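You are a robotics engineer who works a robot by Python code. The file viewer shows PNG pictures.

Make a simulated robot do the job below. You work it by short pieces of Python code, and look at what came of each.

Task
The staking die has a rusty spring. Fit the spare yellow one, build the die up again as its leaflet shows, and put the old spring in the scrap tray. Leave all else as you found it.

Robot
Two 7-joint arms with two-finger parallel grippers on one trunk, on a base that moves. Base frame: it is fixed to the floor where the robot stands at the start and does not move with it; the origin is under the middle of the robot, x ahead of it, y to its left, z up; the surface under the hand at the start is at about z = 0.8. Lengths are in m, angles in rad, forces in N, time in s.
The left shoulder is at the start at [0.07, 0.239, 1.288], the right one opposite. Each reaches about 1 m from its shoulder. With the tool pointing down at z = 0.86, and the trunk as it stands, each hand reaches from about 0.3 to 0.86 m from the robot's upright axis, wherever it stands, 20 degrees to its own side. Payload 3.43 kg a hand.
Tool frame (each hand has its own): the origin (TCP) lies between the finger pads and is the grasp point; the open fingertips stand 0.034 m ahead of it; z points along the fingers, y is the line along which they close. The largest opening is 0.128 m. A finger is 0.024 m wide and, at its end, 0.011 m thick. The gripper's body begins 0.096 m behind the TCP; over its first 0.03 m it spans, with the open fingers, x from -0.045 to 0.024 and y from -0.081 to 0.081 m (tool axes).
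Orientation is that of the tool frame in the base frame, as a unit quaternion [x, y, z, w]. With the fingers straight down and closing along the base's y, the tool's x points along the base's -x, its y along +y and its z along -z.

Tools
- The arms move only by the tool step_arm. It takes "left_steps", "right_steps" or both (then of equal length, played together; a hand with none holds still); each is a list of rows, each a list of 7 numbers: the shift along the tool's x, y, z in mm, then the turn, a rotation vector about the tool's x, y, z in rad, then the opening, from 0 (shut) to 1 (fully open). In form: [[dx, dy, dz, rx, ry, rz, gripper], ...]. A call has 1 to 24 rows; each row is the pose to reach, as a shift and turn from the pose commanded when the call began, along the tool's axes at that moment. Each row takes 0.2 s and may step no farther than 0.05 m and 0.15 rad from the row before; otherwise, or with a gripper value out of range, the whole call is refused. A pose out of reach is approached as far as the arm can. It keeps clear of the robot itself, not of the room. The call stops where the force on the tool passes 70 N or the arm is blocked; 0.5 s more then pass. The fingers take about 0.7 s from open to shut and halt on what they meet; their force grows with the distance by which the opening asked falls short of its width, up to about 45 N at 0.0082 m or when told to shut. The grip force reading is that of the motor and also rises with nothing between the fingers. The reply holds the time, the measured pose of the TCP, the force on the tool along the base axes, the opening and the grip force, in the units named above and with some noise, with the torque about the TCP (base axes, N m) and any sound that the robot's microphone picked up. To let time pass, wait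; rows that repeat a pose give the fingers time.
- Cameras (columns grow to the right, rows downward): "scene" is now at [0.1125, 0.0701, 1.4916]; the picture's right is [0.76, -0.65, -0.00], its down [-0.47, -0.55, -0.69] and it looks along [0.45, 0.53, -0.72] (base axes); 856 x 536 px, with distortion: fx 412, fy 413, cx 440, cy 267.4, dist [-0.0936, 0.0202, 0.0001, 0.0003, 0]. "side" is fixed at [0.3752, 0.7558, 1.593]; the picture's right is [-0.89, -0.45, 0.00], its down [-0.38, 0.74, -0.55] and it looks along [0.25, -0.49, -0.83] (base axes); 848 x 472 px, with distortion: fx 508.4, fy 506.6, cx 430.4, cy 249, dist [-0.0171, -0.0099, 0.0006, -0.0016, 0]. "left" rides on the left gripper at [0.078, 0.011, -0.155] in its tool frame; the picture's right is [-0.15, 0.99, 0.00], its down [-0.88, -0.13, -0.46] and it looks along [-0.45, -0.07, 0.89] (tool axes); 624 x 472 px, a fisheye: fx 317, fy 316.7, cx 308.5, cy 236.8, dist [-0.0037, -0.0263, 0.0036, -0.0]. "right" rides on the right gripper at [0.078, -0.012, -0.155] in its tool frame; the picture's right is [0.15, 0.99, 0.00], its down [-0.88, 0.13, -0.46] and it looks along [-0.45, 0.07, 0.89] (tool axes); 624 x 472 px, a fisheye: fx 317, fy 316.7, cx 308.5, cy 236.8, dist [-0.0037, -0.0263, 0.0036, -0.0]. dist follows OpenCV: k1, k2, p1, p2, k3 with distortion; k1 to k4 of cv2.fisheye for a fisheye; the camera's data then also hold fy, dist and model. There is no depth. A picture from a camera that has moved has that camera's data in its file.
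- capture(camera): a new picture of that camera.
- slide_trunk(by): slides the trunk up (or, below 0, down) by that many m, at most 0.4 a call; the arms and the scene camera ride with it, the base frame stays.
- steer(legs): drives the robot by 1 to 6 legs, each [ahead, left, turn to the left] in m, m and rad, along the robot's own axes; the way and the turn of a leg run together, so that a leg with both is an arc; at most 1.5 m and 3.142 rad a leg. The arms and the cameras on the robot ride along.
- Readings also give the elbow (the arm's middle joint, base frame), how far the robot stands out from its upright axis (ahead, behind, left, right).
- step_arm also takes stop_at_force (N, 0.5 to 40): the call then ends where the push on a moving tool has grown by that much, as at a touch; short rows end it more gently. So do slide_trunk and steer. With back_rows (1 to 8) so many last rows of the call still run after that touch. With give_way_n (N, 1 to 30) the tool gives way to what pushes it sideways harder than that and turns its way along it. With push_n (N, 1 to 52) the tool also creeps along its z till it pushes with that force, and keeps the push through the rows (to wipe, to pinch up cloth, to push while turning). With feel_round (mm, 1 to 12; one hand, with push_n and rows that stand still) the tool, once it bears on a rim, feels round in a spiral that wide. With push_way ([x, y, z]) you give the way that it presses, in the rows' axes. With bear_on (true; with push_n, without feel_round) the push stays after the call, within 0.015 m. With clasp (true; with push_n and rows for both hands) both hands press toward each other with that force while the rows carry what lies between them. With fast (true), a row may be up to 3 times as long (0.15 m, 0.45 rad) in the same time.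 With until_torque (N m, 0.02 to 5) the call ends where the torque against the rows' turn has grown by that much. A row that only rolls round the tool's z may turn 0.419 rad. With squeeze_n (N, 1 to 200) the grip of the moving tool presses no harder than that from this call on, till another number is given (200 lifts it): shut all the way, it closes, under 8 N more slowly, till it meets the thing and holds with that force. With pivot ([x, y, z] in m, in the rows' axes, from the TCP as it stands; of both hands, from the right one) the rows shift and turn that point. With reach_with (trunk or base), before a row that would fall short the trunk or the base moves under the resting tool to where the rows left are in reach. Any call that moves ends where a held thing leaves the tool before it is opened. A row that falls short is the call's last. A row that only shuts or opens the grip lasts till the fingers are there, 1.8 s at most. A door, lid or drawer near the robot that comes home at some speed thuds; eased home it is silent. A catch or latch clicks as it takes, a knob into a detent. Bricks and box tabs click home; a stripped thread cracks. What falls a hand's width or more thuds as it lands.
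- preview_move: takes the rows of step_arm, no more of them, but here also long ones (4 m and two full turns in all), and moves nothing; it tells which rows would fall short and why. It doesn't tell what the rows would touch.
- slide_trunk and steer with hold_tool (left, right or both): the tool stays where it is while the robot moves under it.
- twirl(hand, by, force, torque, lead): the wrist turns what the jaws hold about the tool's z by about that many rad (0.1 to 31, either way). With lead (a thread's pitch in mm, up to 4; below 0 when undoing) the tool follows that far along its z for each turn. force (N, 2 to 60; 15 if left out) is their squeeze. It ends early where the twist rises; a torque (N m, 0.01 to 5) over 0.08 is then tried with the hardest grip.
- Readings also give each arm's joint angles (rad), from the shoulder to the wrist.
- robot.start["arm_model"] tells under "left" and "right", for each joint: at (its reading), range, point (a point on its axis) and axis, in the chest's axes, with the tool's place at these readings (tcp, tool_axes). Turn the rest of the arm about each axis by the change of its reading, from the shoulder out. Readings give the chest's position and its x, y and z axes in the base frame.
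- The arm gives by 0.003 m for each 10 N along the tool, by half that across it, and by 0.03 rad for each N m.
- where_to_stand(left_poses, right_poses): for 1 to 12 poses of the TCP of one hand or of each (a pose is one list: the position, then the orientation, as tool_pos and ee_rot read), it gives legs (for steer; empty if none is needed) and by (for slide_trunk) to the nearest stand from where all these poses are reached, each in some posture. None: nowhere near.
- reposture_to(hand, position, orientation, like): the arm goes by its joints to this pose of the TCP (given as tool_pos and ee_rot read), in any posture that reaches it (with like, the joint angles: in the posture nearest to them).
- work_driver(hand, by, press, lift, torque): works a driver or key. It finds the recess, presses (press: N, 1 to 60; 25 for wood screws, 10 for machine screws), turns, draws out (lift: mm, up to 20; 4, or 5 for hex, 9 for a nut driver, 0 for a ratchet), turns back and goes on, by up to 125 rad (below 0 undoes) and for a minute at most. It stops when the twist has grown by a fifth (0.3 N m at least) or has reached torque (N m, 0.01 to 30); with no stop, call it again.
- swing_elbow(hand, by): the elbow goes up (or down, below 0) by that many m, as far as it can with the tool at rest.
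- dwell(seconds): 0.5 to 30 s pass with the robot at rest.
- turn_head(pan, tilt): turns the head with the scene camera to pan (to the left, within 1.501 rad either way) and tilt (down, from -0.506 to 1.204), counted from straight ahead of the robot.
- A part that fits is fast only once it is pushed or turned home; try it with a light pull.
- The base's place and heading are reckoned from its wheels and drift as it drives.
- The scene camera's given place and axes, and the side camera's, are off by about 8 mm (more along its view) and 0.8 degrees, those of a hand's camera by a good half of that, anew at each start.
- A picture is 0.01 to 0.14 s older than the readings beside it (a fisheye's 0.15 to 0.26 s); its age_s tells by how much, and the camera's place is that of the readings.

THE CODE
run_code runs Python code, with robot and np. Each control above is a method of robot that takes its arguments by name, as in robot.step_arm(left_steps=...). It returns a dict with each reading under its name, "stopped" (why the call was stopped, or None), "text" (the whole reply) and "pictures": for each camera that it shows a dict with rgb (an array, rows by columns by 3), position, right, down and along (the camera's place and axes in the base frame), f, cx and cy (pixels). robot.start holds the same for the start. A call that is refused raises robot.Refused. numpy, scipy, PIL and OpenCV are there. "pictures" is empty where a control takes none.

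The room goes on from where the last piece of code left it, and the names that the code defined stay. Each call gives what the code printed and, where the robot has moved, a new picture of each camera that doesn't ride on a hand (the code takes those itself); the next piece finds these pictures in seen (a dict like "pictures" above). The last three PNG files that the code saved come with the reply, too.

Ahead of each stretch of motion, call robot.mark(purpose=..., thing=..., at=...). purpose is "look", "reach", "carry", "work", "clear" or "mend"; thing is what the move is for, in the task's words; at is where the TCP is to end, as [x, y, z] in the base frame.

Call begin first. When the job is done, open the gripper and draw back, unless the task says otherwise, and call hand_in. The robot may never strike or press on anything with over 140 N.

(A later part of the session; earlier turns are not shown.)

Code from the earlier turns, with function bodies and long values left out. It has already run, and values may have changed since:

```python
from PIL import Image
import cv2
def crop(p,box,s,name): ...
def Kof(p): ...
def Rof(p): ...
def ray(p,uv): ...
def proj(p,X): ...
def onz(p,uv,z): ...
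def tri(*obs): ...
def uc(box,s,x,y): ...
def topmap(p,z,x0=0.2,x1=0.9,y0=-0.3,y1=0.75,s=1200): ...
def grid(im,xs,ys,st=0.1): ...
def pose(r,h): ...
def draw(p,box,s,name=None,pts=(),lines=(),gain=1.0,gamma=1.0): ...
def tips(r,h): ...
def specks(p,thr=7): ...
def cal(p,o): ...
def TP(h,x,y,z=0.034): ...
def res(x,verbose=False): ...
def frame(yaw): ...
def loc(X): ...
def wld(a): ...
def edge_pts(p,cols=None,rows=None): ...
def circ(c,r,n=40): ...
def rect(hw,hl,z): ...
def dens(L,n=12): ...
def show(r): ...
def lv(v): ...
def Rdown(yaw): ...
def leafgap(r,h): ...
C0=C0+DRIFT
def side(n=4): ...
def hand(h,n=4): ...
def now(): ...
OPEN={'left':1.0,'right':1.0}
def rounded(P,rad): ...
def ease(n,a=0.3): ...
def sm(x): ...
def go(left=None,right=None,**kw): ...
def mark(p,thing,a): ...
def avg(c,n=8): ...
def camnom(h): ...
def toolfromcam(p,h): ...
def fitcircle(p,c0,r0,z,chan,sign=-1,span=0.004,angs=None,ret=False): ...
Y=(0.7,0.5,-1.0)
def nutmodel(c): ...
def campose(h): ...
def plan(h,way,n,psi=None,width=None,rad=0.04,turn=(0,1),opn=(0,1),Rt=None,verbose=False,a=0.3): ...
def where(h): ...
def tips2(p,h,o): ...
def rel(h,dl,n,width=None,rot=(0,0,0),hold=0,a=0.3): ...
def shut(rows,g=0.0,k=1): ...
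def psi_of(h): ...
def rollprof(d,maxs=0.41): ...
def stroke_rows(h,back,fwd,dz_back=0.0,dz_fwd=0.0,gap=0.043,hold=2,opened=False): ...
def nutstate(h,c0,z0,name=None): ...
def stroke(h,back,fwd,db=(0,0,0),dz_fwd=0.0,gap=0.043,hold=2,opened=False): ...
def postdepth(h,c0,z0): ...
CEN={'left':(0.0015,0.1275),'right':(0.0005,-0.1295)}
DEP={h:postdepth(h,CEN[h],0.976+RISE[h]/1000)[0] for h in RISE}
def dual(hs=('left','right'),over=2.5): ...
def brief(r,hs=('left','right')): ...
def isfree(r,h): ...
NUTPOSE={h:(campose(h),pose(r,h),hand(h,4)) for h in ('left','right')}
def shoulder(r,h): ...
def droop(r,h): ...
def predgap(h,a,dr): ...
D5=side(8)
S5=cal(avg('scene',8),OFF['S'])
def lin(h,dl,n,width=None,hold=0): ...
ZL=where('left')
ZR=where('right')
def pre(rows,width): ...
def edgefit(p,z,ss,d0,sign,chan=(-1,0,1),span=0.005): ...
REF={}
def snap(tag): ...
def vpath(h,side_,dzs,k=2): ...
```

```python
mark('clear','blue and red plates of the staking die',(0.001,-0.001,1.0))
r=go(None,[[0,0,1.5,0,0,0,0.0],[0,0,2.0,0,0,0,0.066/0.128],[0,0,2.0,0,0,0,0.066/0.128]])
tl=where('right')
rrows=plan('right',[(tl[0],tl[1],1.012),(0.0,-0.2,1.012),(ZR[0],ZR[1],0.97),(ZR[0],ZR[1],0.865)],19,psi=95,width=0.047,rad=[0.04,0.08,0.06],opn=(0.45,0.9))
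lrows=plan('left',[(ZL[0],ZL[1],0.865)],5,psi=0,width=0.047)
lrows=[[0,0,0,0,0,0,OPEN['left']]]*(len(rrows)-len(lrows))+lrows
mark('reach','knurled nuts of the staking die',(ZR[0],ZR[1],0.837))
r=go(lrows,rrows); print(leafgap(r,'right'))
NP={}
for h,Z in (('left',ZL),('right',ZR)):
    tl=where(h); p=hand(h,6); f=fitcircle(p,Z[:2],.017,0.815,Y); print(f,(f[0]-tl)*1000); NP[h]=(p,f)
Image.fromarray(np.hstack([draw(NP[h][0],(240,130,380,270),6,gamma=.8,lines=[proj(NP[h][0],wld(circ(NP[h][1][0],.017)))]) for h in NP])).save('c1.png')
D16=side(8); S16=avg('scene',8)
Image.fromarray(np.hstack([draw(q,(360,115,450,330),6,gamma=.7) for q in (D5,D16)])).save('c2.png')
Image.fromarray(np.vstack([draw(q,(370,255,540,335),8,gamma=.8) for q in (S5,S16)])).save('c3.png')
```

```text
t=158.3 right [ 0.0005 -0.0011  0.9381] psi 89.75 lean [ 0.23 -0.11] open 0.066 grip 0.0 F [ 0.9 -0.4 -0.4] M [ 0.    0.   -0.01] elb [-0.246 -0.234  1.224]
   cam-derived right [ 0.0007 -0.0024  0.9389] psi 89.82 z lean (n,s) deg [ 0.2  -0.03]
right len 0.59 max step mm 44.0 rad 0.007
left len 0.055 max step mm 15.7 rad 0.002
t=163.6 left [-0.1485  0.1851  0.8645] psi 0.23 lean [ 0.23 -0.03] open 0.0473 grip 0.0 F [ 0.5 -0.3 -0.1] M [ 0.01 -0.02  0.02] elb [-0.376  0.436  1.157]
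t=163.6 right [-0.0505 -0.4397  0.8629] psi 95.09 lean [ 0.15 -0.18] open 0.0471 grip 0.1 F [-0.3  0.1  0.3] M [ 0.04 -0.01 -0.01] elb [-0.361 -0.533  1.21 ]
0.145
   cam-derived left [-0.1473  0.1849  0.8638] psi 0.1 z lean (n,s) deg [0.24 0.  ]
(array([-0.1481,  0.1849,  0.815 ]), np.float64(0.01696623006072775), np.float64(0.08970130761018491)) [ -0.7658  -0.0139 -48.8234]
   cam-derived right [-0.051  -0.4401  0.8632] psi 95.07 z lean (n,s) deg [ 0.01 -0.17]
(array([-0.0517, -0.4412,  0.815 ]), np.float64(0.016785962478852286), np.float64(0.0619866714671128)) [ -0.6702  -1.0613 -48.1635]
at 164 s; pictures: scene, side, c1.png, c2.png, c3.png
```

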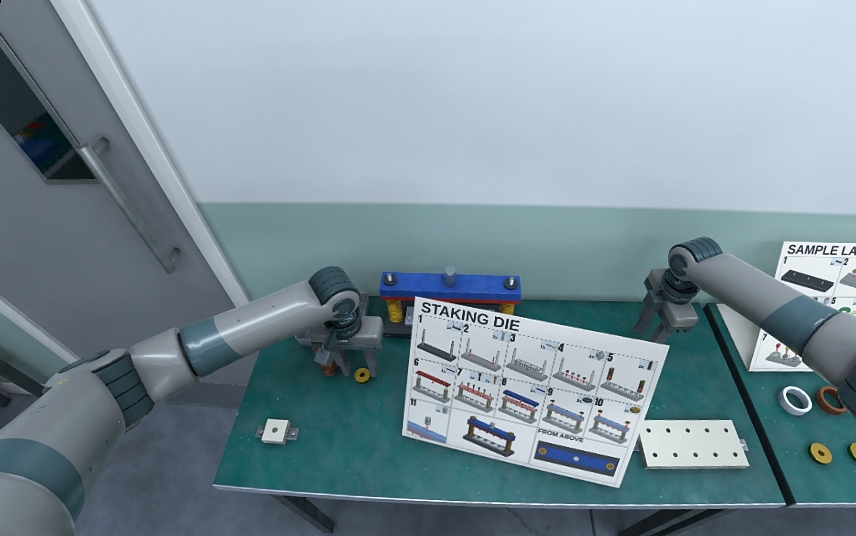

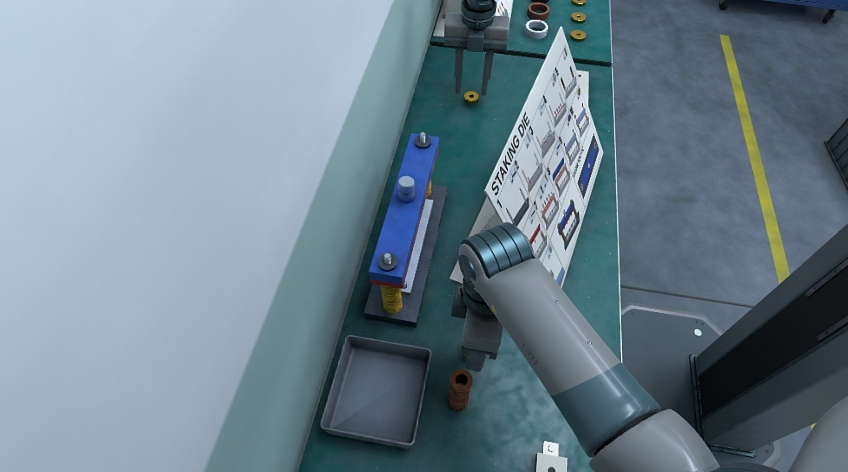

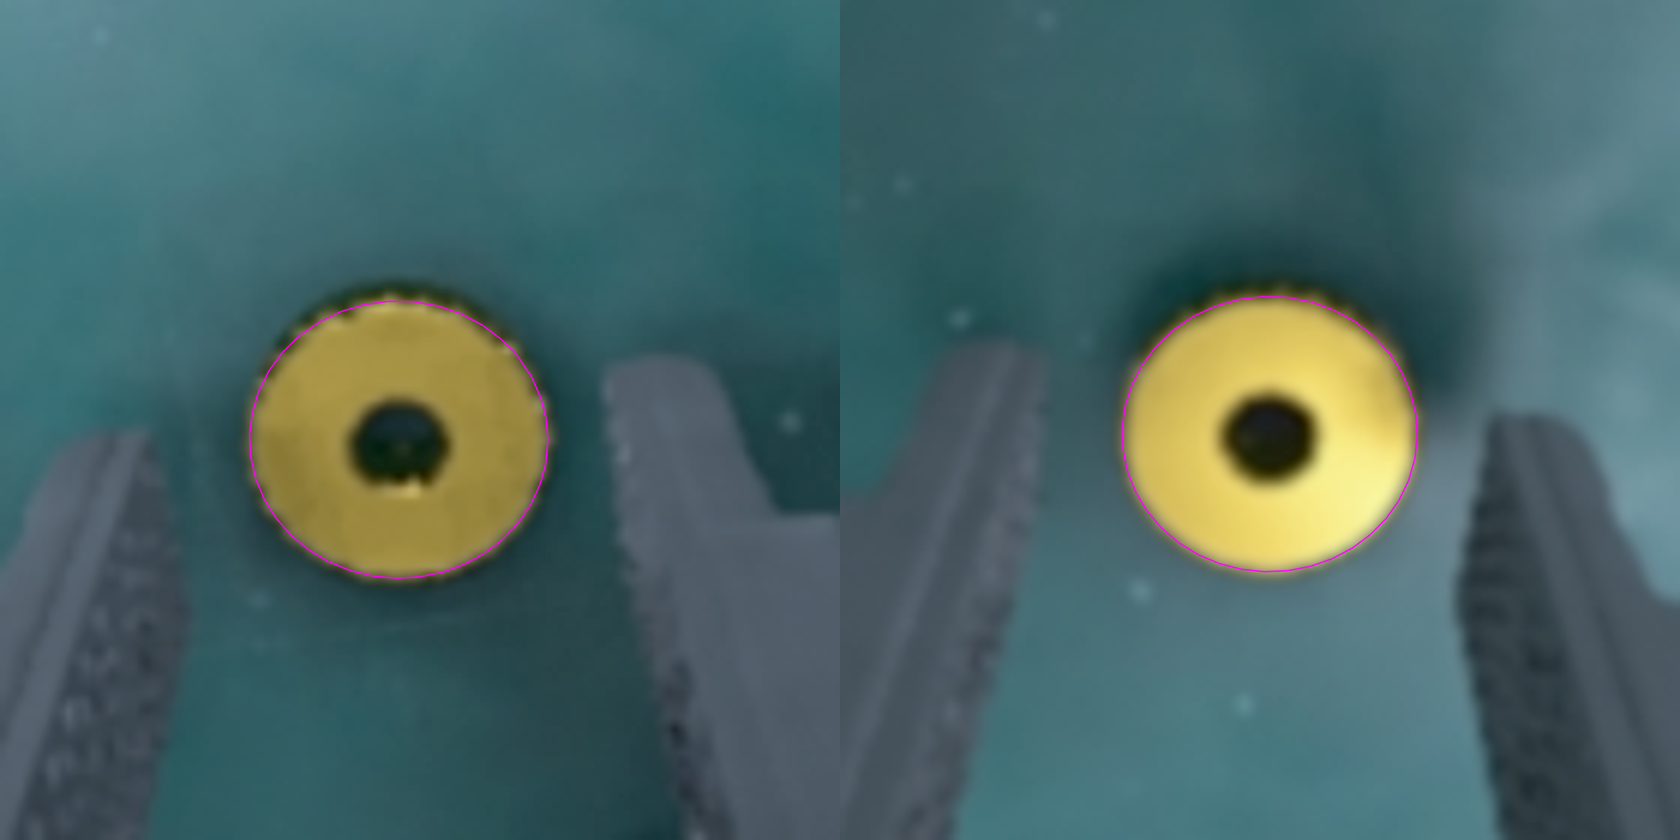

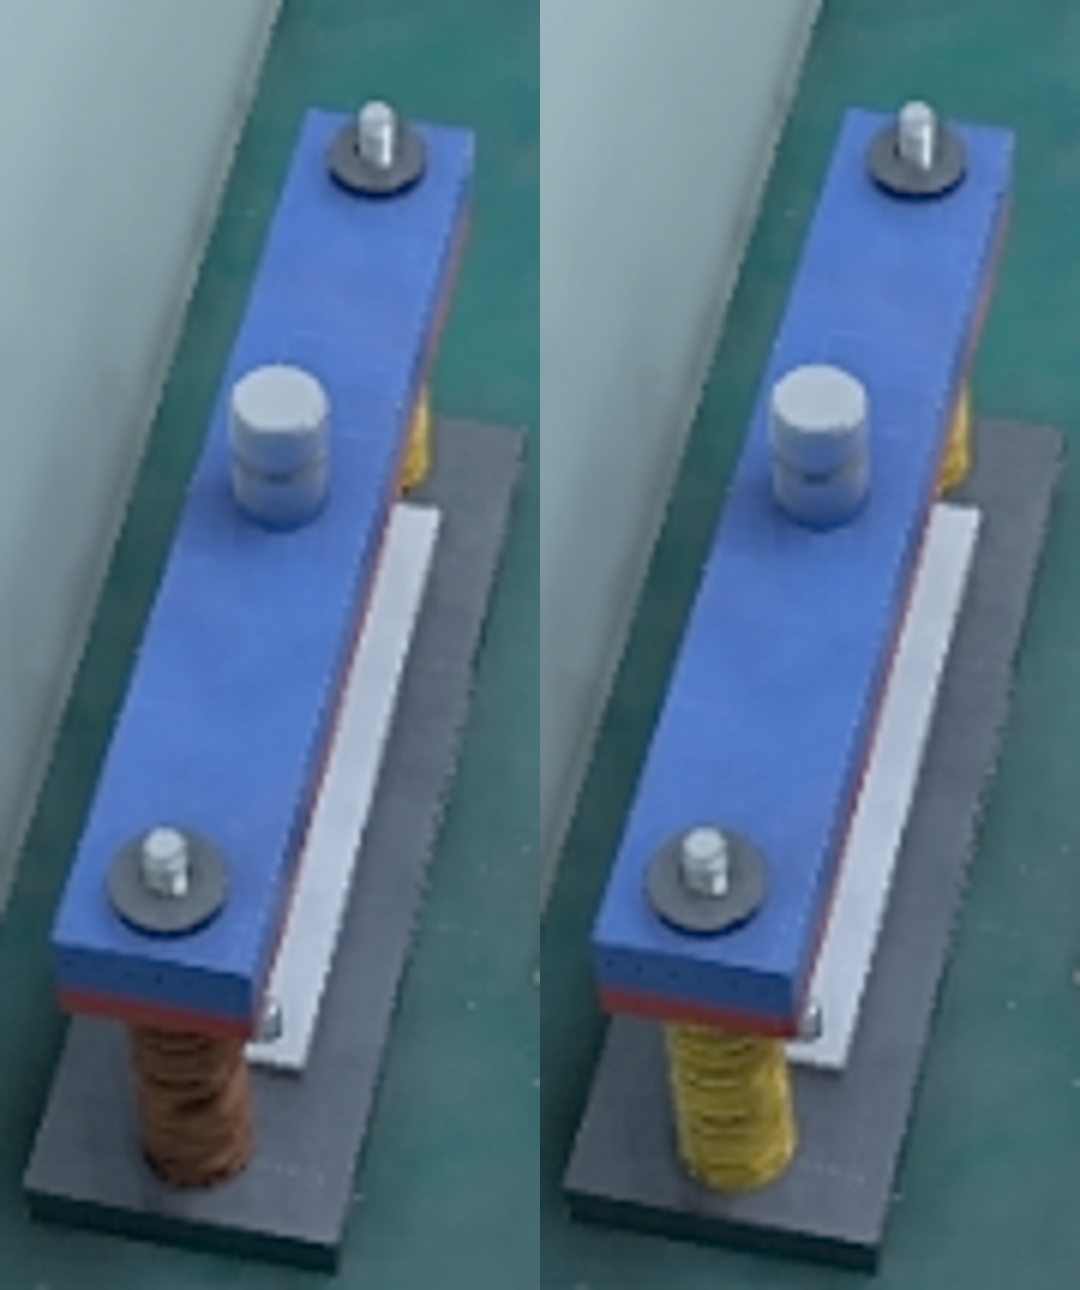

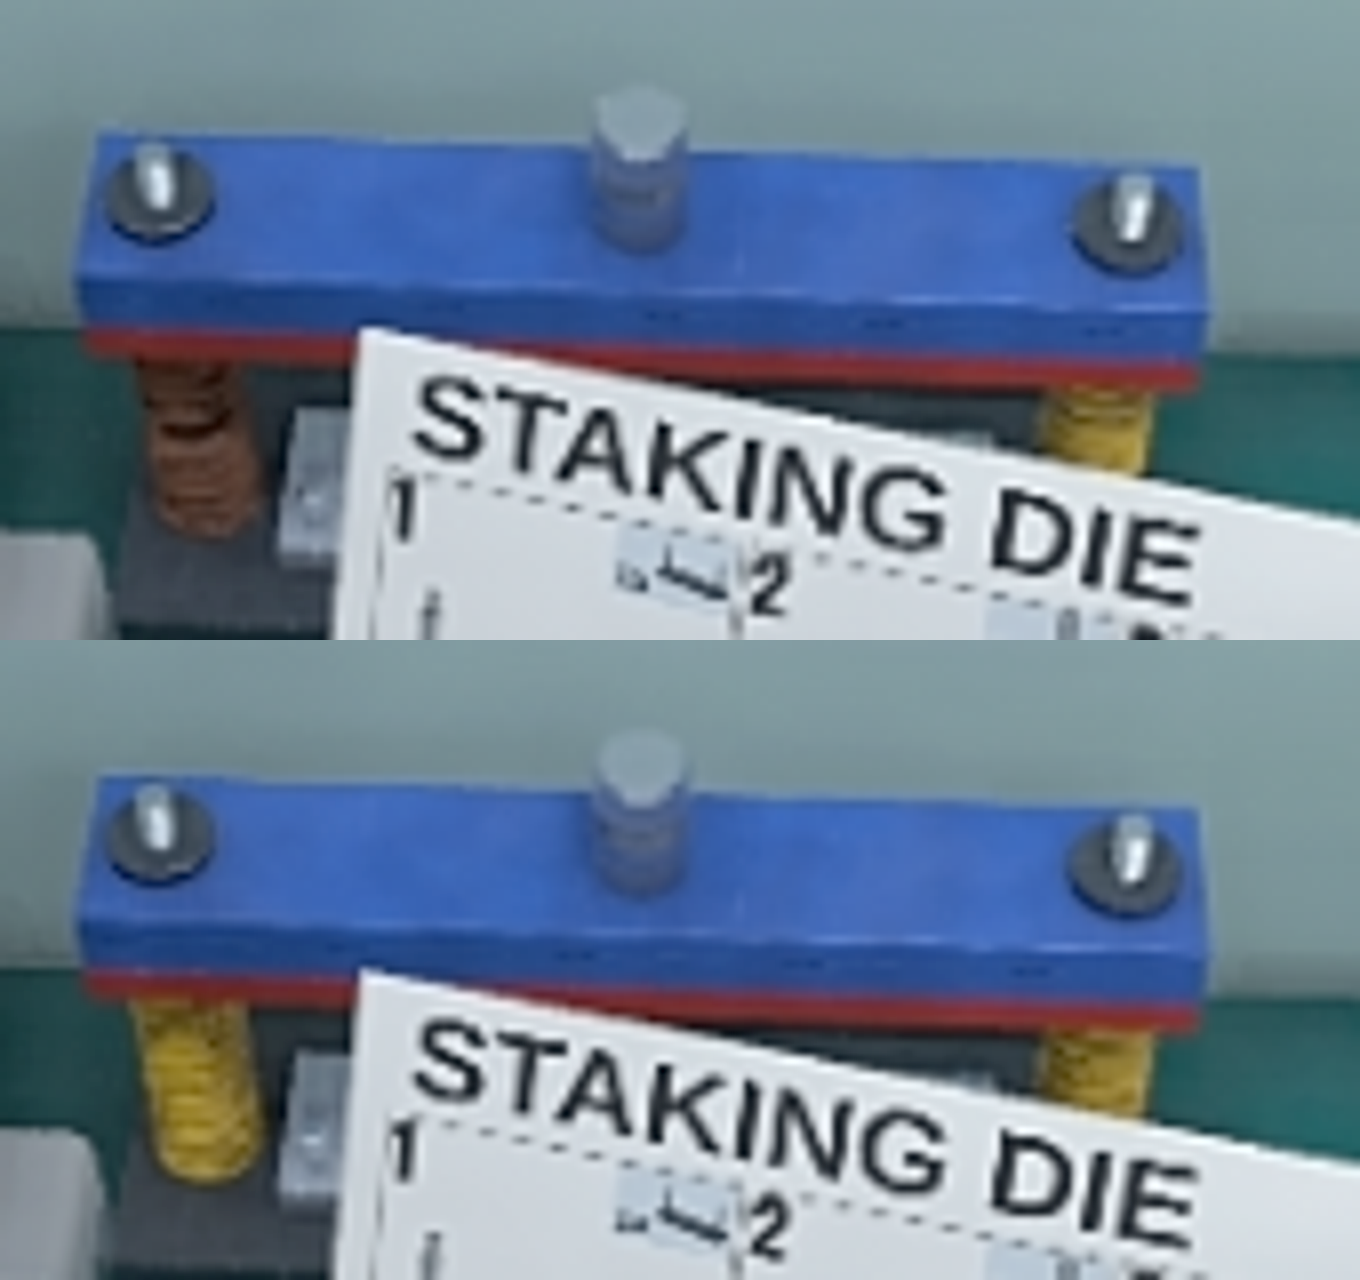

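```python
lrows=plan('left',[(-0.1481,0.1849,0.837)],4,psi=0,width=0.042); rrows=plan('right',[(-0.0523,-0.4412,0.837)],4,psi=95,width=0.042)
r=go(shut(lrows,k=2),shut(rrows,k=2),squeeze_n=22)
INH={}
for h,Z in (('left',ZL),('right',ZR)):
    tl=where(h); p=hand(h,6); f=fitcircle(p,Z[:2],.017,0.815,Y); t,R=campose(h); INH[h]=R.T@(wld(f[0])-t); print(f[1],'in tool',INH[h]*1000)
tl=loc(campose('left')[0]); tr=loc(campose('right')[0])
lrows=plan('left',[(tl[0],tl[1],0.96),(-0.06,0.165,1.04),(0.001,0.1273,1.04),(0.001,0.1273,1.024)],16,psi=70,rad=[0.06,0.05,0.014],turn=(0.13,0.97))
rrows=plan('right',[(tr[0],tr[1],0.96),(-0.025,-0.29,1.04),(0.0005,-0.1292,1.04),(0.0005,-0.1292,1.024)],16,psi=110,rad=[0.06,0.07,0.014],turn=(0.2,0.9))
mark('carry','knurled nuts of the staking die',(0.001,0.127,1.005))
r=go(lrows,rrows); print(leafgap(r,'right'))
where('left');where('right')
L17=hand('left',8); R17=hand('right',8); D17=side(8)
Image.fromarray(np.hstack([draw(L17,(240,130,380,290),6,gamma=.7),draw(R17,(260,130,400,290),6,gamma=.7)])).save('c1.png')
draw(D17,(360,215,420,300),12,'c2.png',gamma=.7)
```

```text
left len 0.027 max step mm 9.5 rad 0.002
right len 0.026 max step mm 9.2 rad 0.001
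t=165.9 left [-0.1505  0.1848  0.8353] psi 0.11 lean [-0.1   0.13] open 0.0326 grip 21.9 F [-0.9 -0.4 -0.4] M [-0.02  0.03  0.03] elb [-0.376  0.427  1.145]
t=165.9 right [-0.0521 -0.4417  0.8379] psi 95.09 lean [0.41 0.04] open 0.0334 grip 21.9 F [ 0.5 -1.5  2. ] M [-0.02  0.02  0.  ] elb [-0.361 -0.523  1.199]
   cam-derived left [-0.1484  0.1849  0.8371] psi 0.1 z lean (n,s) deg [-0.09  0.05]
0.01695637297894211 in tool [-1.0685 -0.4869 22.0691]
   cam-derived right [-0.0522 -0.44    0.8384] psi 94.98 z lean (n,s) deg [0.27 0.09]
0.016762481517197895 in tool [ 0.3578 -0.8134 23.438 ]
left len 0.315 max step mm 27.9 rad 0.129
right len 0.453 max step mm 40.1 rad 0.033
t=170.3 left [-0.0011  0.1267  1.0225] psi 69.6 lean [-0.1  -0.05] open 0.0326 grip 21.6 F [-0.5  0.1 -1. ] M [-0.02 -0.04  0.  ] elb [-0.267  0.334  1.216]
t=170.3 right [-0.0002 -0.1297  1.0226] psi 110.15 lean [0. 0.] open 0.0334 grip 21.1 F [ 0.2  0.  -0.6] M [0.01 0.02 0.  ] elb [-0.244 -0.372  1.257]
0.193
   cam-derived left [-0.0005  0.1277  1.0226] psi 69.52 z lean (n,s) deg [ 0.06 -0.09]
   cam-derived right [-0.0011 -0.1295  1.0222] psi 110.04 z lean (n,s) deg [-0.07 -0.02]
at 170 s; pictures: scene, side, c1.png, c2.png
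```

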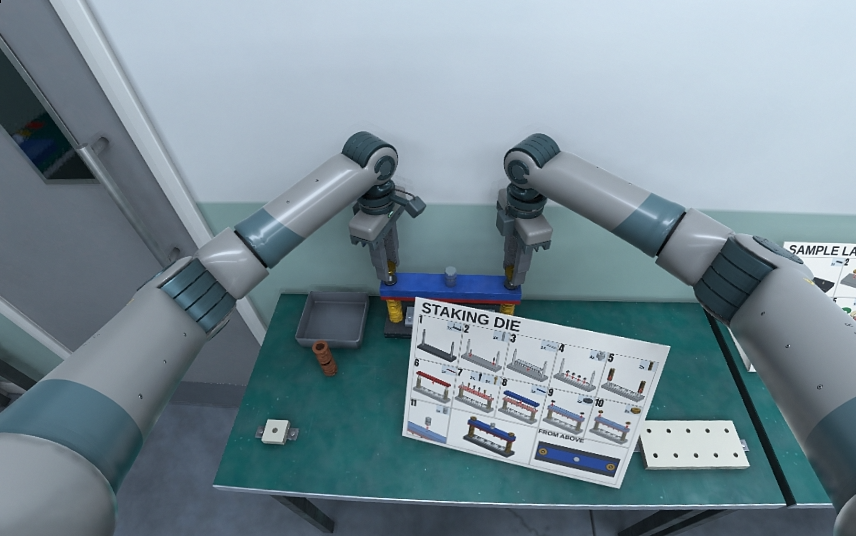

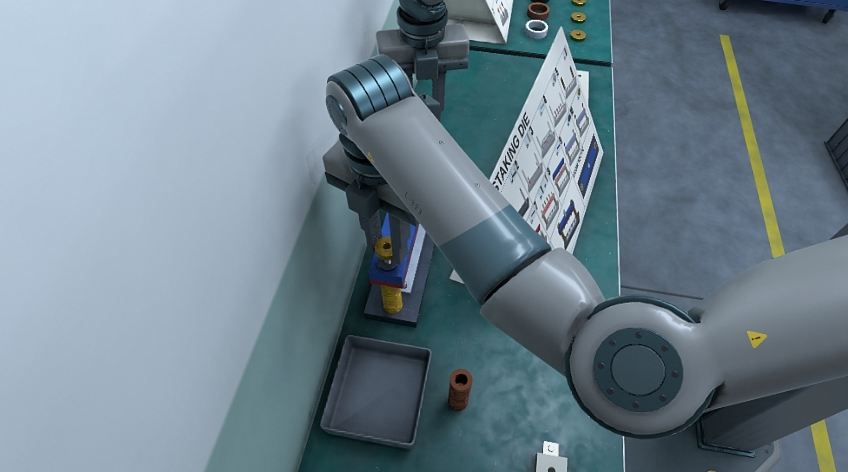

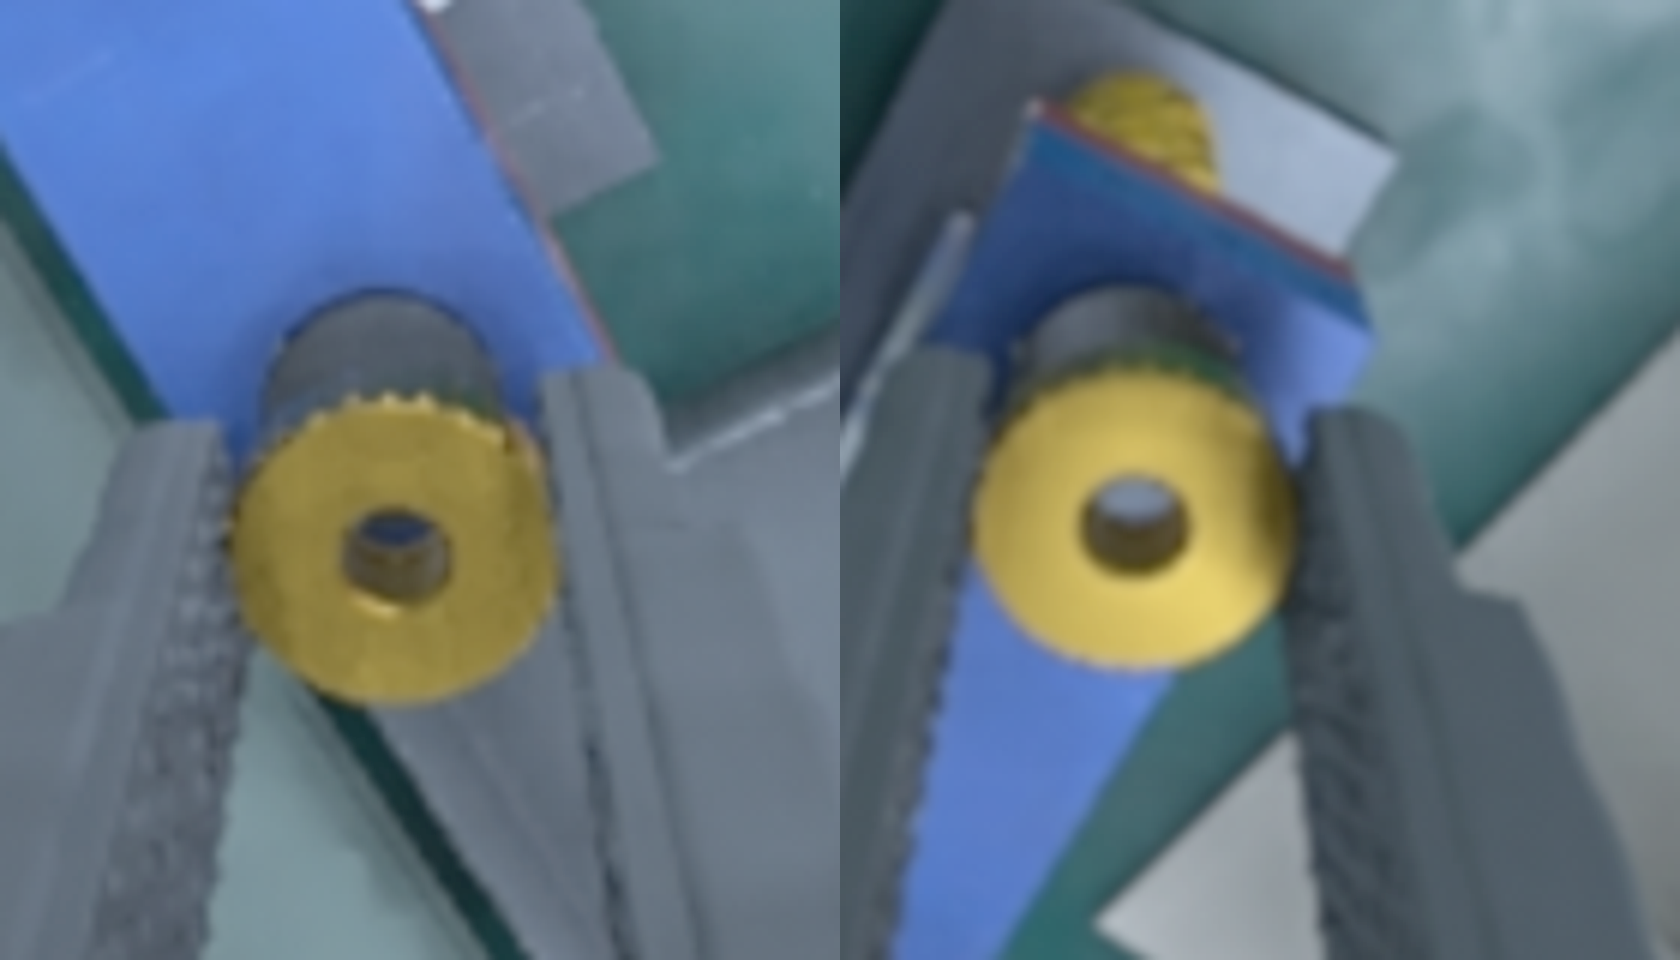

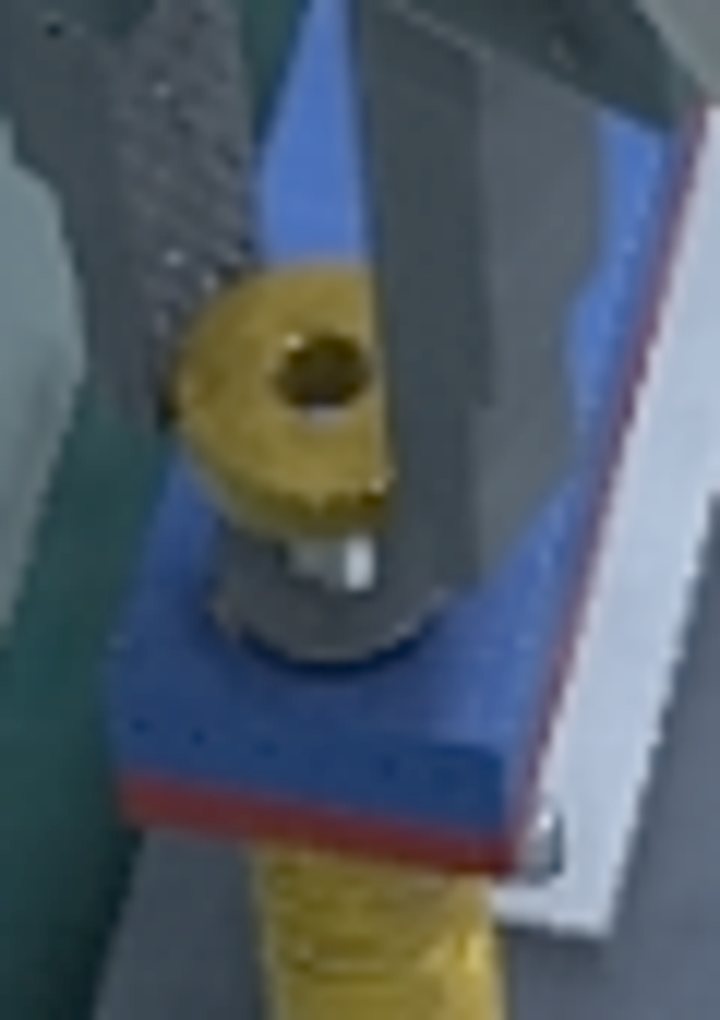

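```python
def ortho(p,z,d0,d1,s0_,s1_,k=4000):
    ds=np.arange(d1,d0,-1/k); ss=np.arange(s1_,s0_,-1/k); S_,D_=np.meshgrid(ss,ds)
    uv=proj(p,wld(np.c_[D_.ravel(),S_.ravel(),np.full(D_.size,z)])).astype(np.float32)
    return cv2.remap(p['rgb'],uv[:,0].reshape(D_.shape),uv[:,1].reshape(D_.shape),cv2.INTER_CUBIC)
def shift(pa,pb,z,box,k=4000):
    a=ortho(pa,z,*box,k=k); b=ortho(pb,z,*box,k=k)
    g=lambda x:cv2.GaussianBlur(x.astype(np.float32).mean(2),(0,0),3)
    Wm=np.eye(2,3,dtype=np.float32)
    cc,Wm=cv2.findTransformECC(g(a),g(b),Wm,cv2.MOTION_TRANSLATION,(3,200,1e-6),None,1)
    return np.array([-Wm[1,2],-Wm[0,2]])/k*1000,round(cc,3),np.hstack([a,b])
ims=[]
for h,p,zref,boxes in (('left',L17,0.985,[(0.82,(-0.058,-0.034,0.138,0.163))]),('right',R17,0.983,[(0.82,(-0.058,-0.034,-0.165,-0.14)),(0.953,(0.008,0.032,-0.158,-0.14))])):
    pr=NUTPOSE[h][2]; c=fitcircle(pr,CEN[h],.017,zref,Y)[0]; tr_=loc(NUTPOSE[h][0][0])
    tl=loc(campose(h)[0]); znow=zref+tl[2]-tr_[2]
    cn=fitcircle(p,CEN[h],.017,znow,Y)[0]; print(h,'ref nut',c,'now nut',cn)
    for z,box in boxes:
        try:
            s,cc,im=shift(pr,p,z,box); print('  z',z,'scene shift',s,cc,'=> move',(c-cn)[:2]*1000+s); ims.append(cv2.resize(im,(600,300)))
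        except Exception as e: print(e)
    ss=np.linspace(0.04,0.10,12) if h=='left' else np.linspace(-0.146,-0.138,5)
    if h=='left':
        e=[(edgefit(q,0.953,ss,0.025,-1,(0,-1,1)),edgefit(q,0.953,ss,-0.025,1,(0,-1,1))) for q in (pr,p)]
        m=[np.mean([x[0]+np.radians(x[1])*0.1 for x in ee]) for ee in e]; print('  plate mid shift',(m[1]-m[0])*1000,'=> move n',(c-cn)[0]*1000+(m[1]-m[0])*1000)
Image.fromarray(np.vstack(ims)).save('c1.png')
fs=fitcircle(D17,(0,0.128),.017,1.0015,Y,angs=np.arange(-70,50,5)); print('side',fs)
print('side hole',fitcircle(D17,fs[0],.0058,1.0015,(1,1,-1.2),sign=1,span=0.003))
```

```text
left ref nut [0.0028 0.1282 0.985 ] now nut [0.0001 0.1282 1.0013]
  z 0.82 scene shift [-0.8237 -0.7905] 0.949 => move [ 1.9518 -0.7067]
  plate mid shift -1.718995374074302 => move n 1.0565448400914559
right ref nut [ 0.0003 -0.1294  0.983 ] now nut [-0.0002 -0.1299  0.9995]
  z 0.82 scene shift [-0.1965  0.1422] 0.998 => move [0.2463 0.5913]
  z 0.953 scene shift [-0.8847  0.2964] 0.884 => move [-0.4418  0.7456]
side (array([-0.0022,  0.1298,  1.0015]), np.float64(0.017824428129616873), np.float64(0.07731065836440523))
side hole (array([-0.001 ,  0.1289,  1.0015]), np.float64(0.005164712385786089), np.float64(0.29165440773013585))
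at 170 s; pictures: c1.png
```

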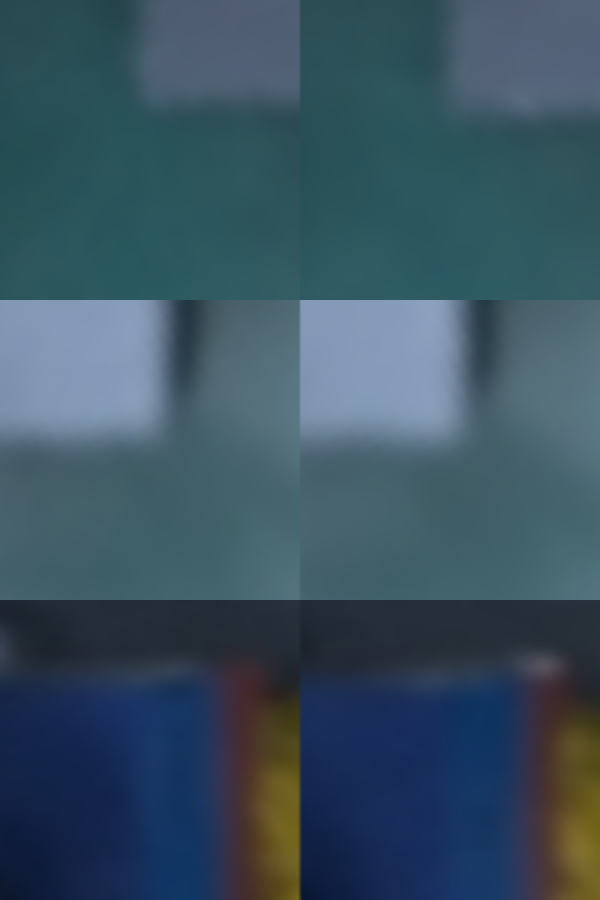

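```python
dz=-np.linspace(0.003,0.021,7)
r=go(vpath('left',(0.0014,-0.0007),dz),vpath('right',(0.0001,0.0006),dz),stop_at_force=4)
ps=[]
for h in ('left','right'):
    tl=where(h); d,off,p=postdepth(h,CEN[h],tl[2]-INH[h][2]); print(h,'post depth',d,off); ps.append(p)
Image.fromarray(np.hstack([draw(ps[0],(240,160,380,290),6,gamma=.7),draw(ps[1],(260,160,400,290),6,gamma=.7)])).save('c1.png')
```

```text
STOPPED: stopped in row 7 (right hand): the force on the tool changed by as much as was asked; the commanded pose now lies on the row's line, as far along as the tool got
  > stopped in row 7 (right hand): the force on the tool changed by as much as was asked; the commanded pose now lies on the row's line, as far along as the tool got
t=172.5 left [0.0011 0.1263 1.0047] psi 69.6 lean [ 0.05 -0.1 ] open 0.0326 grip 21.6 F [ 2.8  0.6 -4.7] M [-0.04 -0.06 -0.02] elb [-0.273  0.328  1.212]
t=172.5 right [ 0.0008 -0.1289  1.0055] psi 110.15 lean [-0.16 -0.01] open 0.0333 grip 21.5 F [-2.3 -1.1  0.7] M [0.04 0.06 0.01] elb [-0.247 -0.365  1.252]
   cam-derived left [0.0013 0.1268 1.0043] psi 69.56 z lean (n,s) deg [ 0.02 -0.12]
left post depth 5.387771259466179 [0.7224 0.5882]
   cam-derived right [ 0.0011 -0.1283  1.0056] psi 110.01 z lean (n,s) deg [-0.23  0.08]
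right post depth 6.011218737554129 [0.69   0.0467]
at 172 s; pictures: scene, side, c1.png
```

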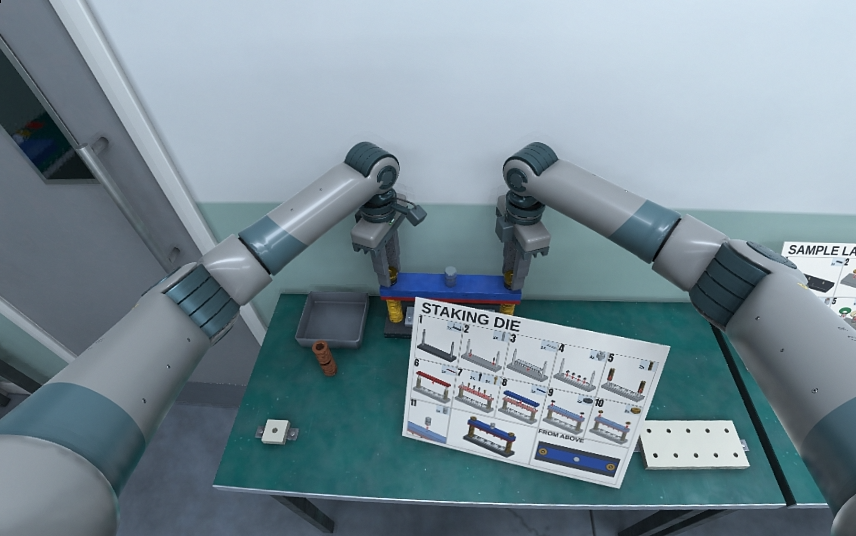

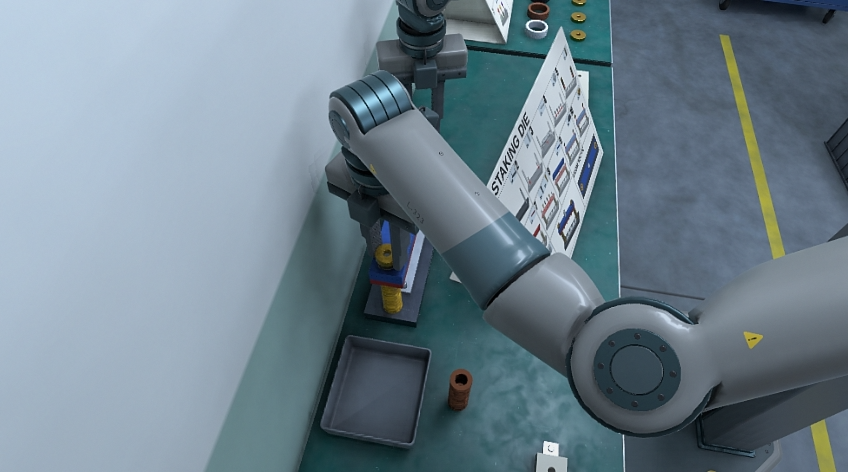

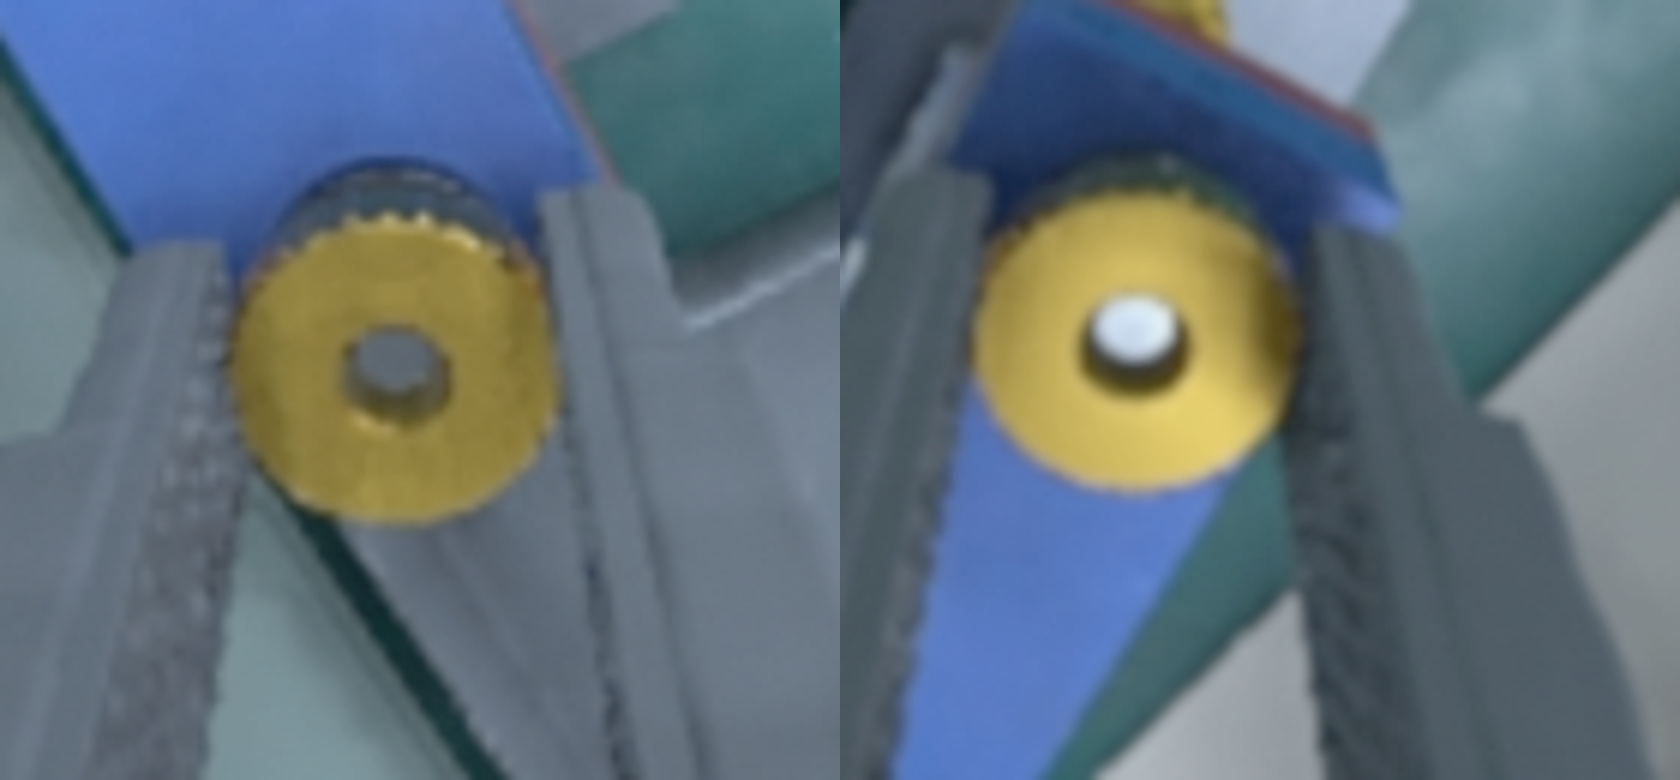

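```python
def turn_rows(h,fwd,dz,db=(0,0),hold=2):
    t,R=campose(h); v=R.T@(wld((db[0],db[1],0))-C0); f=-np.radians(fwd); rows=[]
    for i,a in enumerate(rollprof(f)): rows.append([float(v[0]),float(v[1]),float(dz[0]+dz[1]*a/f),0,0,float(a),0.0])
    return rows+[list(rows[-1])]*hold
mark('work','knurled nuts of the staking die',(0.001,0.127,0.997))
r=go(turn_rows('left',-180,(1.5,1.3),(0.3,0.1)),turn_rows('right',-180,(0.5,1.3),(-0.3,-0.1)))
RISE={'left':5.25,'right':5.25}
def report(r,hs=('left','right')):
    out={}
    for h in hs:
        d,off,p=postdepth(h,CEN[h],0.976+RISE[h]/1000); out[h]=p; print('    ',h,'depth',round(d,2),'expected',RISE[h],'off',np.round(off,2),'z',round(loc(campose(h)[0])[2],4)); DEP[h]=d
    return out
out=report(r); print(leafgap(r,'right'))
def dualin(hs=('left','right'),lead=1.2):
    rows={}
    for h in hs:
        F=lv(now()[h+'_ft_force']); z=loc(campose(h)[0])[2]
        zc=z-0.0003*F[2]*0.5
        db=np.r_[np.clip(F[:2]*0.05,-.3,.3),np.clip((0.9980+RISE[h]/1000-zc)*1000*0.7,-1.5,1.5)]
        rows[h]=stroke(h,180,-180,db,-lead)
    r=go(rows.get('left'),rows.get('right'))
    for h in hs: RISE[h]-=0.75
    return r,report(r,hs)
Image.fromarray(np.hstack([draw(out['left'],(240,160,380,290),6,gamma=.7),draw(out['right'],(260,160,400,290),6,gamma=.7)])).save('c1.png')
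```

```text
t=174.9 left [0.0009 0.1297 1.0034] psi -109.99 lean [0.05 0.41] open 0.0326 grip 21.8 F [4.6 4.2 0.3] M [0.01 0.01 0.07] elb [-0.252  0.351  1.274]
t=174.9 right [-0.     -0.129   1.0053] psi -70.0 lean [-0.25  0.07] open 0.0331 grip 20.7 F [-4.7  1.7  2.3] M [0.07 0.19 0.01] elb [-0.278 -0.312  1.168]
     left depth 6.0 expected 5.25 off [-1.13 -1.05] z 1.0037
     right depth 5.15 expected 5.25 off [-1.51  0.45] z 1.0045
0.123
at 175 s; pictures: scene, side, c1.png
```

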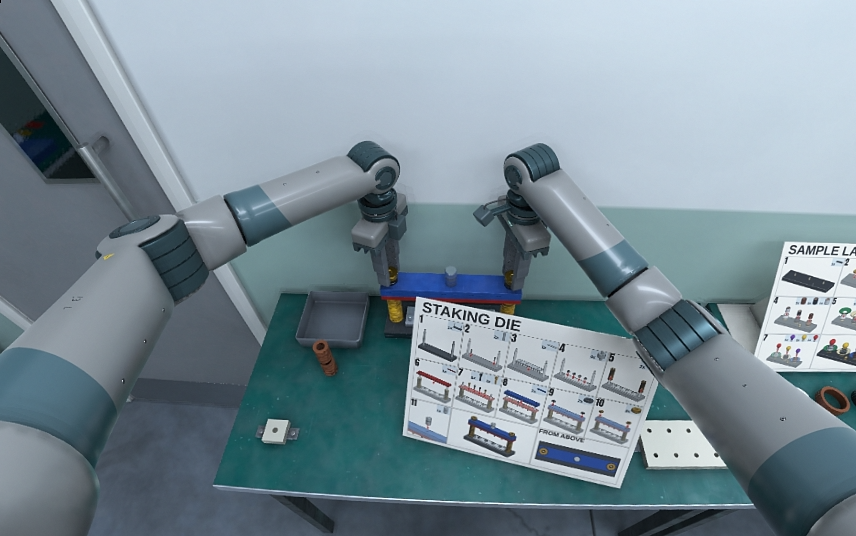

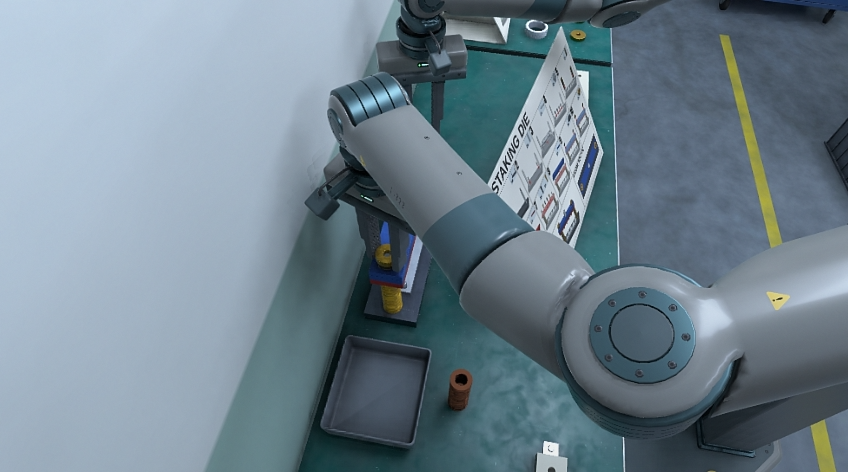

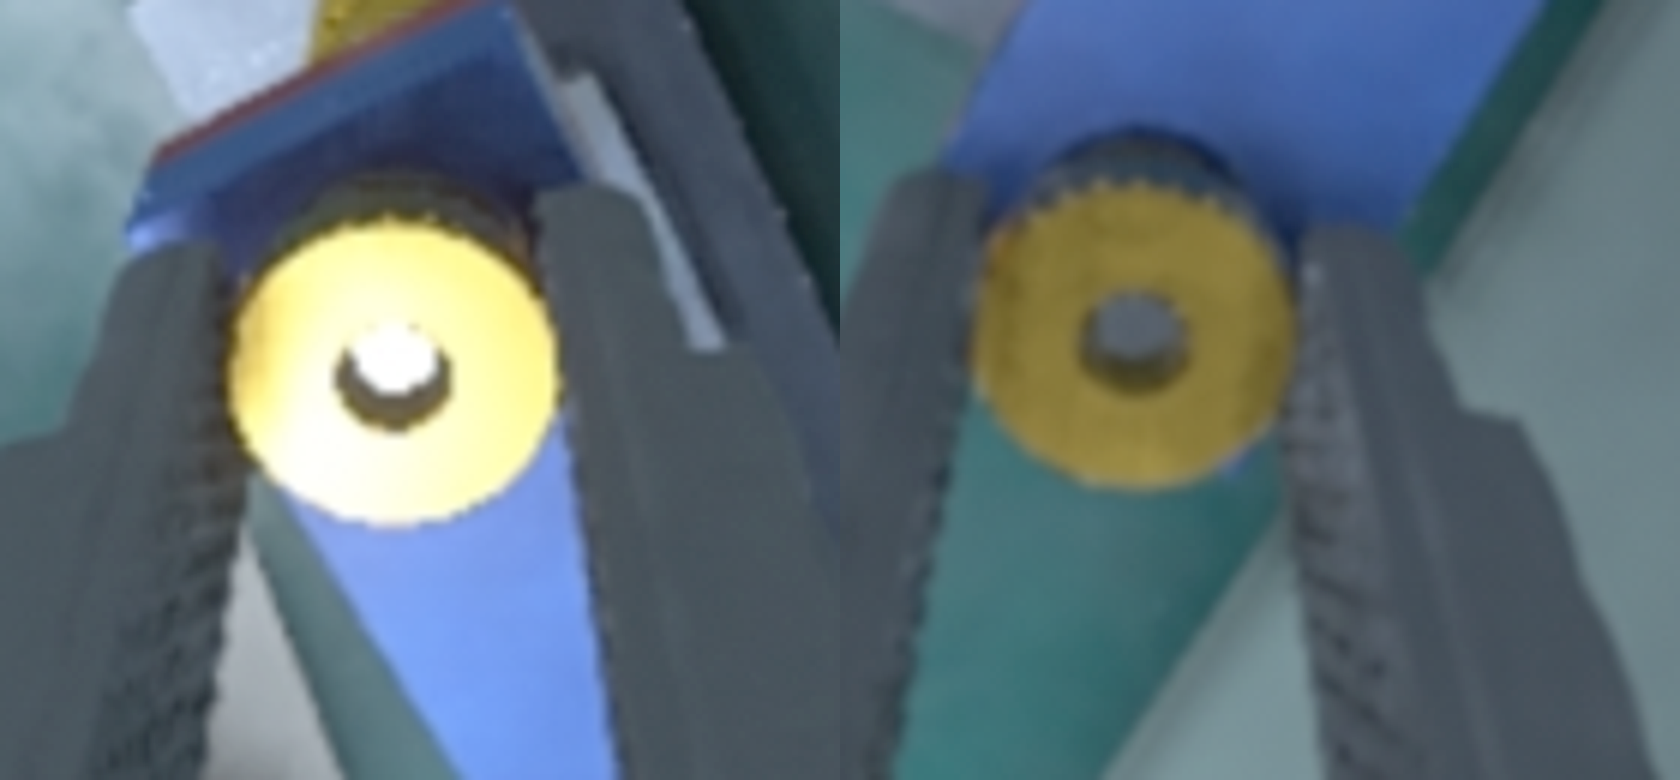

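```python
for i in range(4):
    r,out=dualin()
    if r['stopped'] or leafgap(r,'right')<0.10 or max(abs(r[h+'_moment'][2]) for h in RISE)>0.15: break
print(leafgap(r,'right'))
Image.fromarray(np.hstack([draw(out['left'],(240,160,380,290),6,gamma=1),draw(out['right'],(260,160,400,290),6,gamma=.7)])).save('c1.png')
```

```text
t=181.4 left [0.0015 0.1286 1.0006] psi -110.23 lean [0.26 0.26] open 0.0322 grip 22.4 F [4.7 3.  0.7] M [-0.   -0.22  0.05] elb [-0.252  0.356  1.274]
t=181.4 right [-0.     -0.1282  1.0019] psi -70.1 lean [-0.42  0.39] open 0.0331 grip 20.2 F [-3.5  1.9 -0.1] M [0.01 0.18 0.05] elb [-0.279 -0.312  1.169]
     left depth 5.55 expected 4.5 off [-1.32 -1.72] z 1.0029
     right depth 4.31 expected 4.5 off [-0.88 -0.8 ] z 1.0031
t=187.7 left [0.0019 0.1288 0.9992] psi -110.15 lean [0.15 0.21] open 0.0322 grip 22.4 F [1.1 4.5 0.8] M [ 0.02 -0.01  0.01] elb [-0.254  0.354  1.273]
t=187.7 right [-0.0012 -0.1275  1.0012] psi -70.0 lean [-0.33  0.15] open 0.0331 grip 19.9 F [-1.8  2.7  0. ] M [ 0.06 -0.06  0.04] elb [-0.279 -0.313  1.171]
     left depth 4.55 expected 3.75 off [-1.48 -1.77] z 1.0014
     right depth 3.95 expected 3.75 off [-0.94 -0.22] z 1.0008
t=194.0 left [0.002  0.1282 0.9993] psi -109.75 lean [0.15 0.21] open 0.0322 grip 22.4 F [1.9 3.  0.4] M [ 0.24 -0.04  0.06] elb [-0.251  0.353  1.269]
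t=194.0 right [ 0.0003 -0.1282  0.9989] psi -70.26 lean [-0.25  0.24] open 0.033 grip 21.0 F [-3.2 -1.1  2.2] M [ 0.05 -0.05 -0.02] elb [-0.28  -0.31   1.173]
     left depth 3.43 expected 3.0 off [-1.12 -1.13] z 1.0008
     right depth 3.4 expected 3.0 off [-1.31  0.61] z 1.0001
t=199.9 left [0.001  0.1286 0.9981] psi -109.99 lean [0.25 0.26] open 0.0322 grip 22.1 F [3.8 3.2 0.5] M [ 0.19 -0.06  0.06] elb [-0.252  0.352  1.272]
t=199.9 right [ 0.0004 -0.1283  0.9988] psi -70.2 lean [-0.48 -0.18] open 0.033 grip 20.4 F [-4.9 -2.   2.5] M [-0.02  0.05  0.01] elb [-0.281 -0.315  1.173]
     left depth 2.95 expected 2.25 off [-1.22 -1.51] z 0.9986
     right depth 1.78 expected 2.25 off [-1.66  0.81] z 0.9995
0.126
at 200 s; pictures: scene, side, c1.png
```

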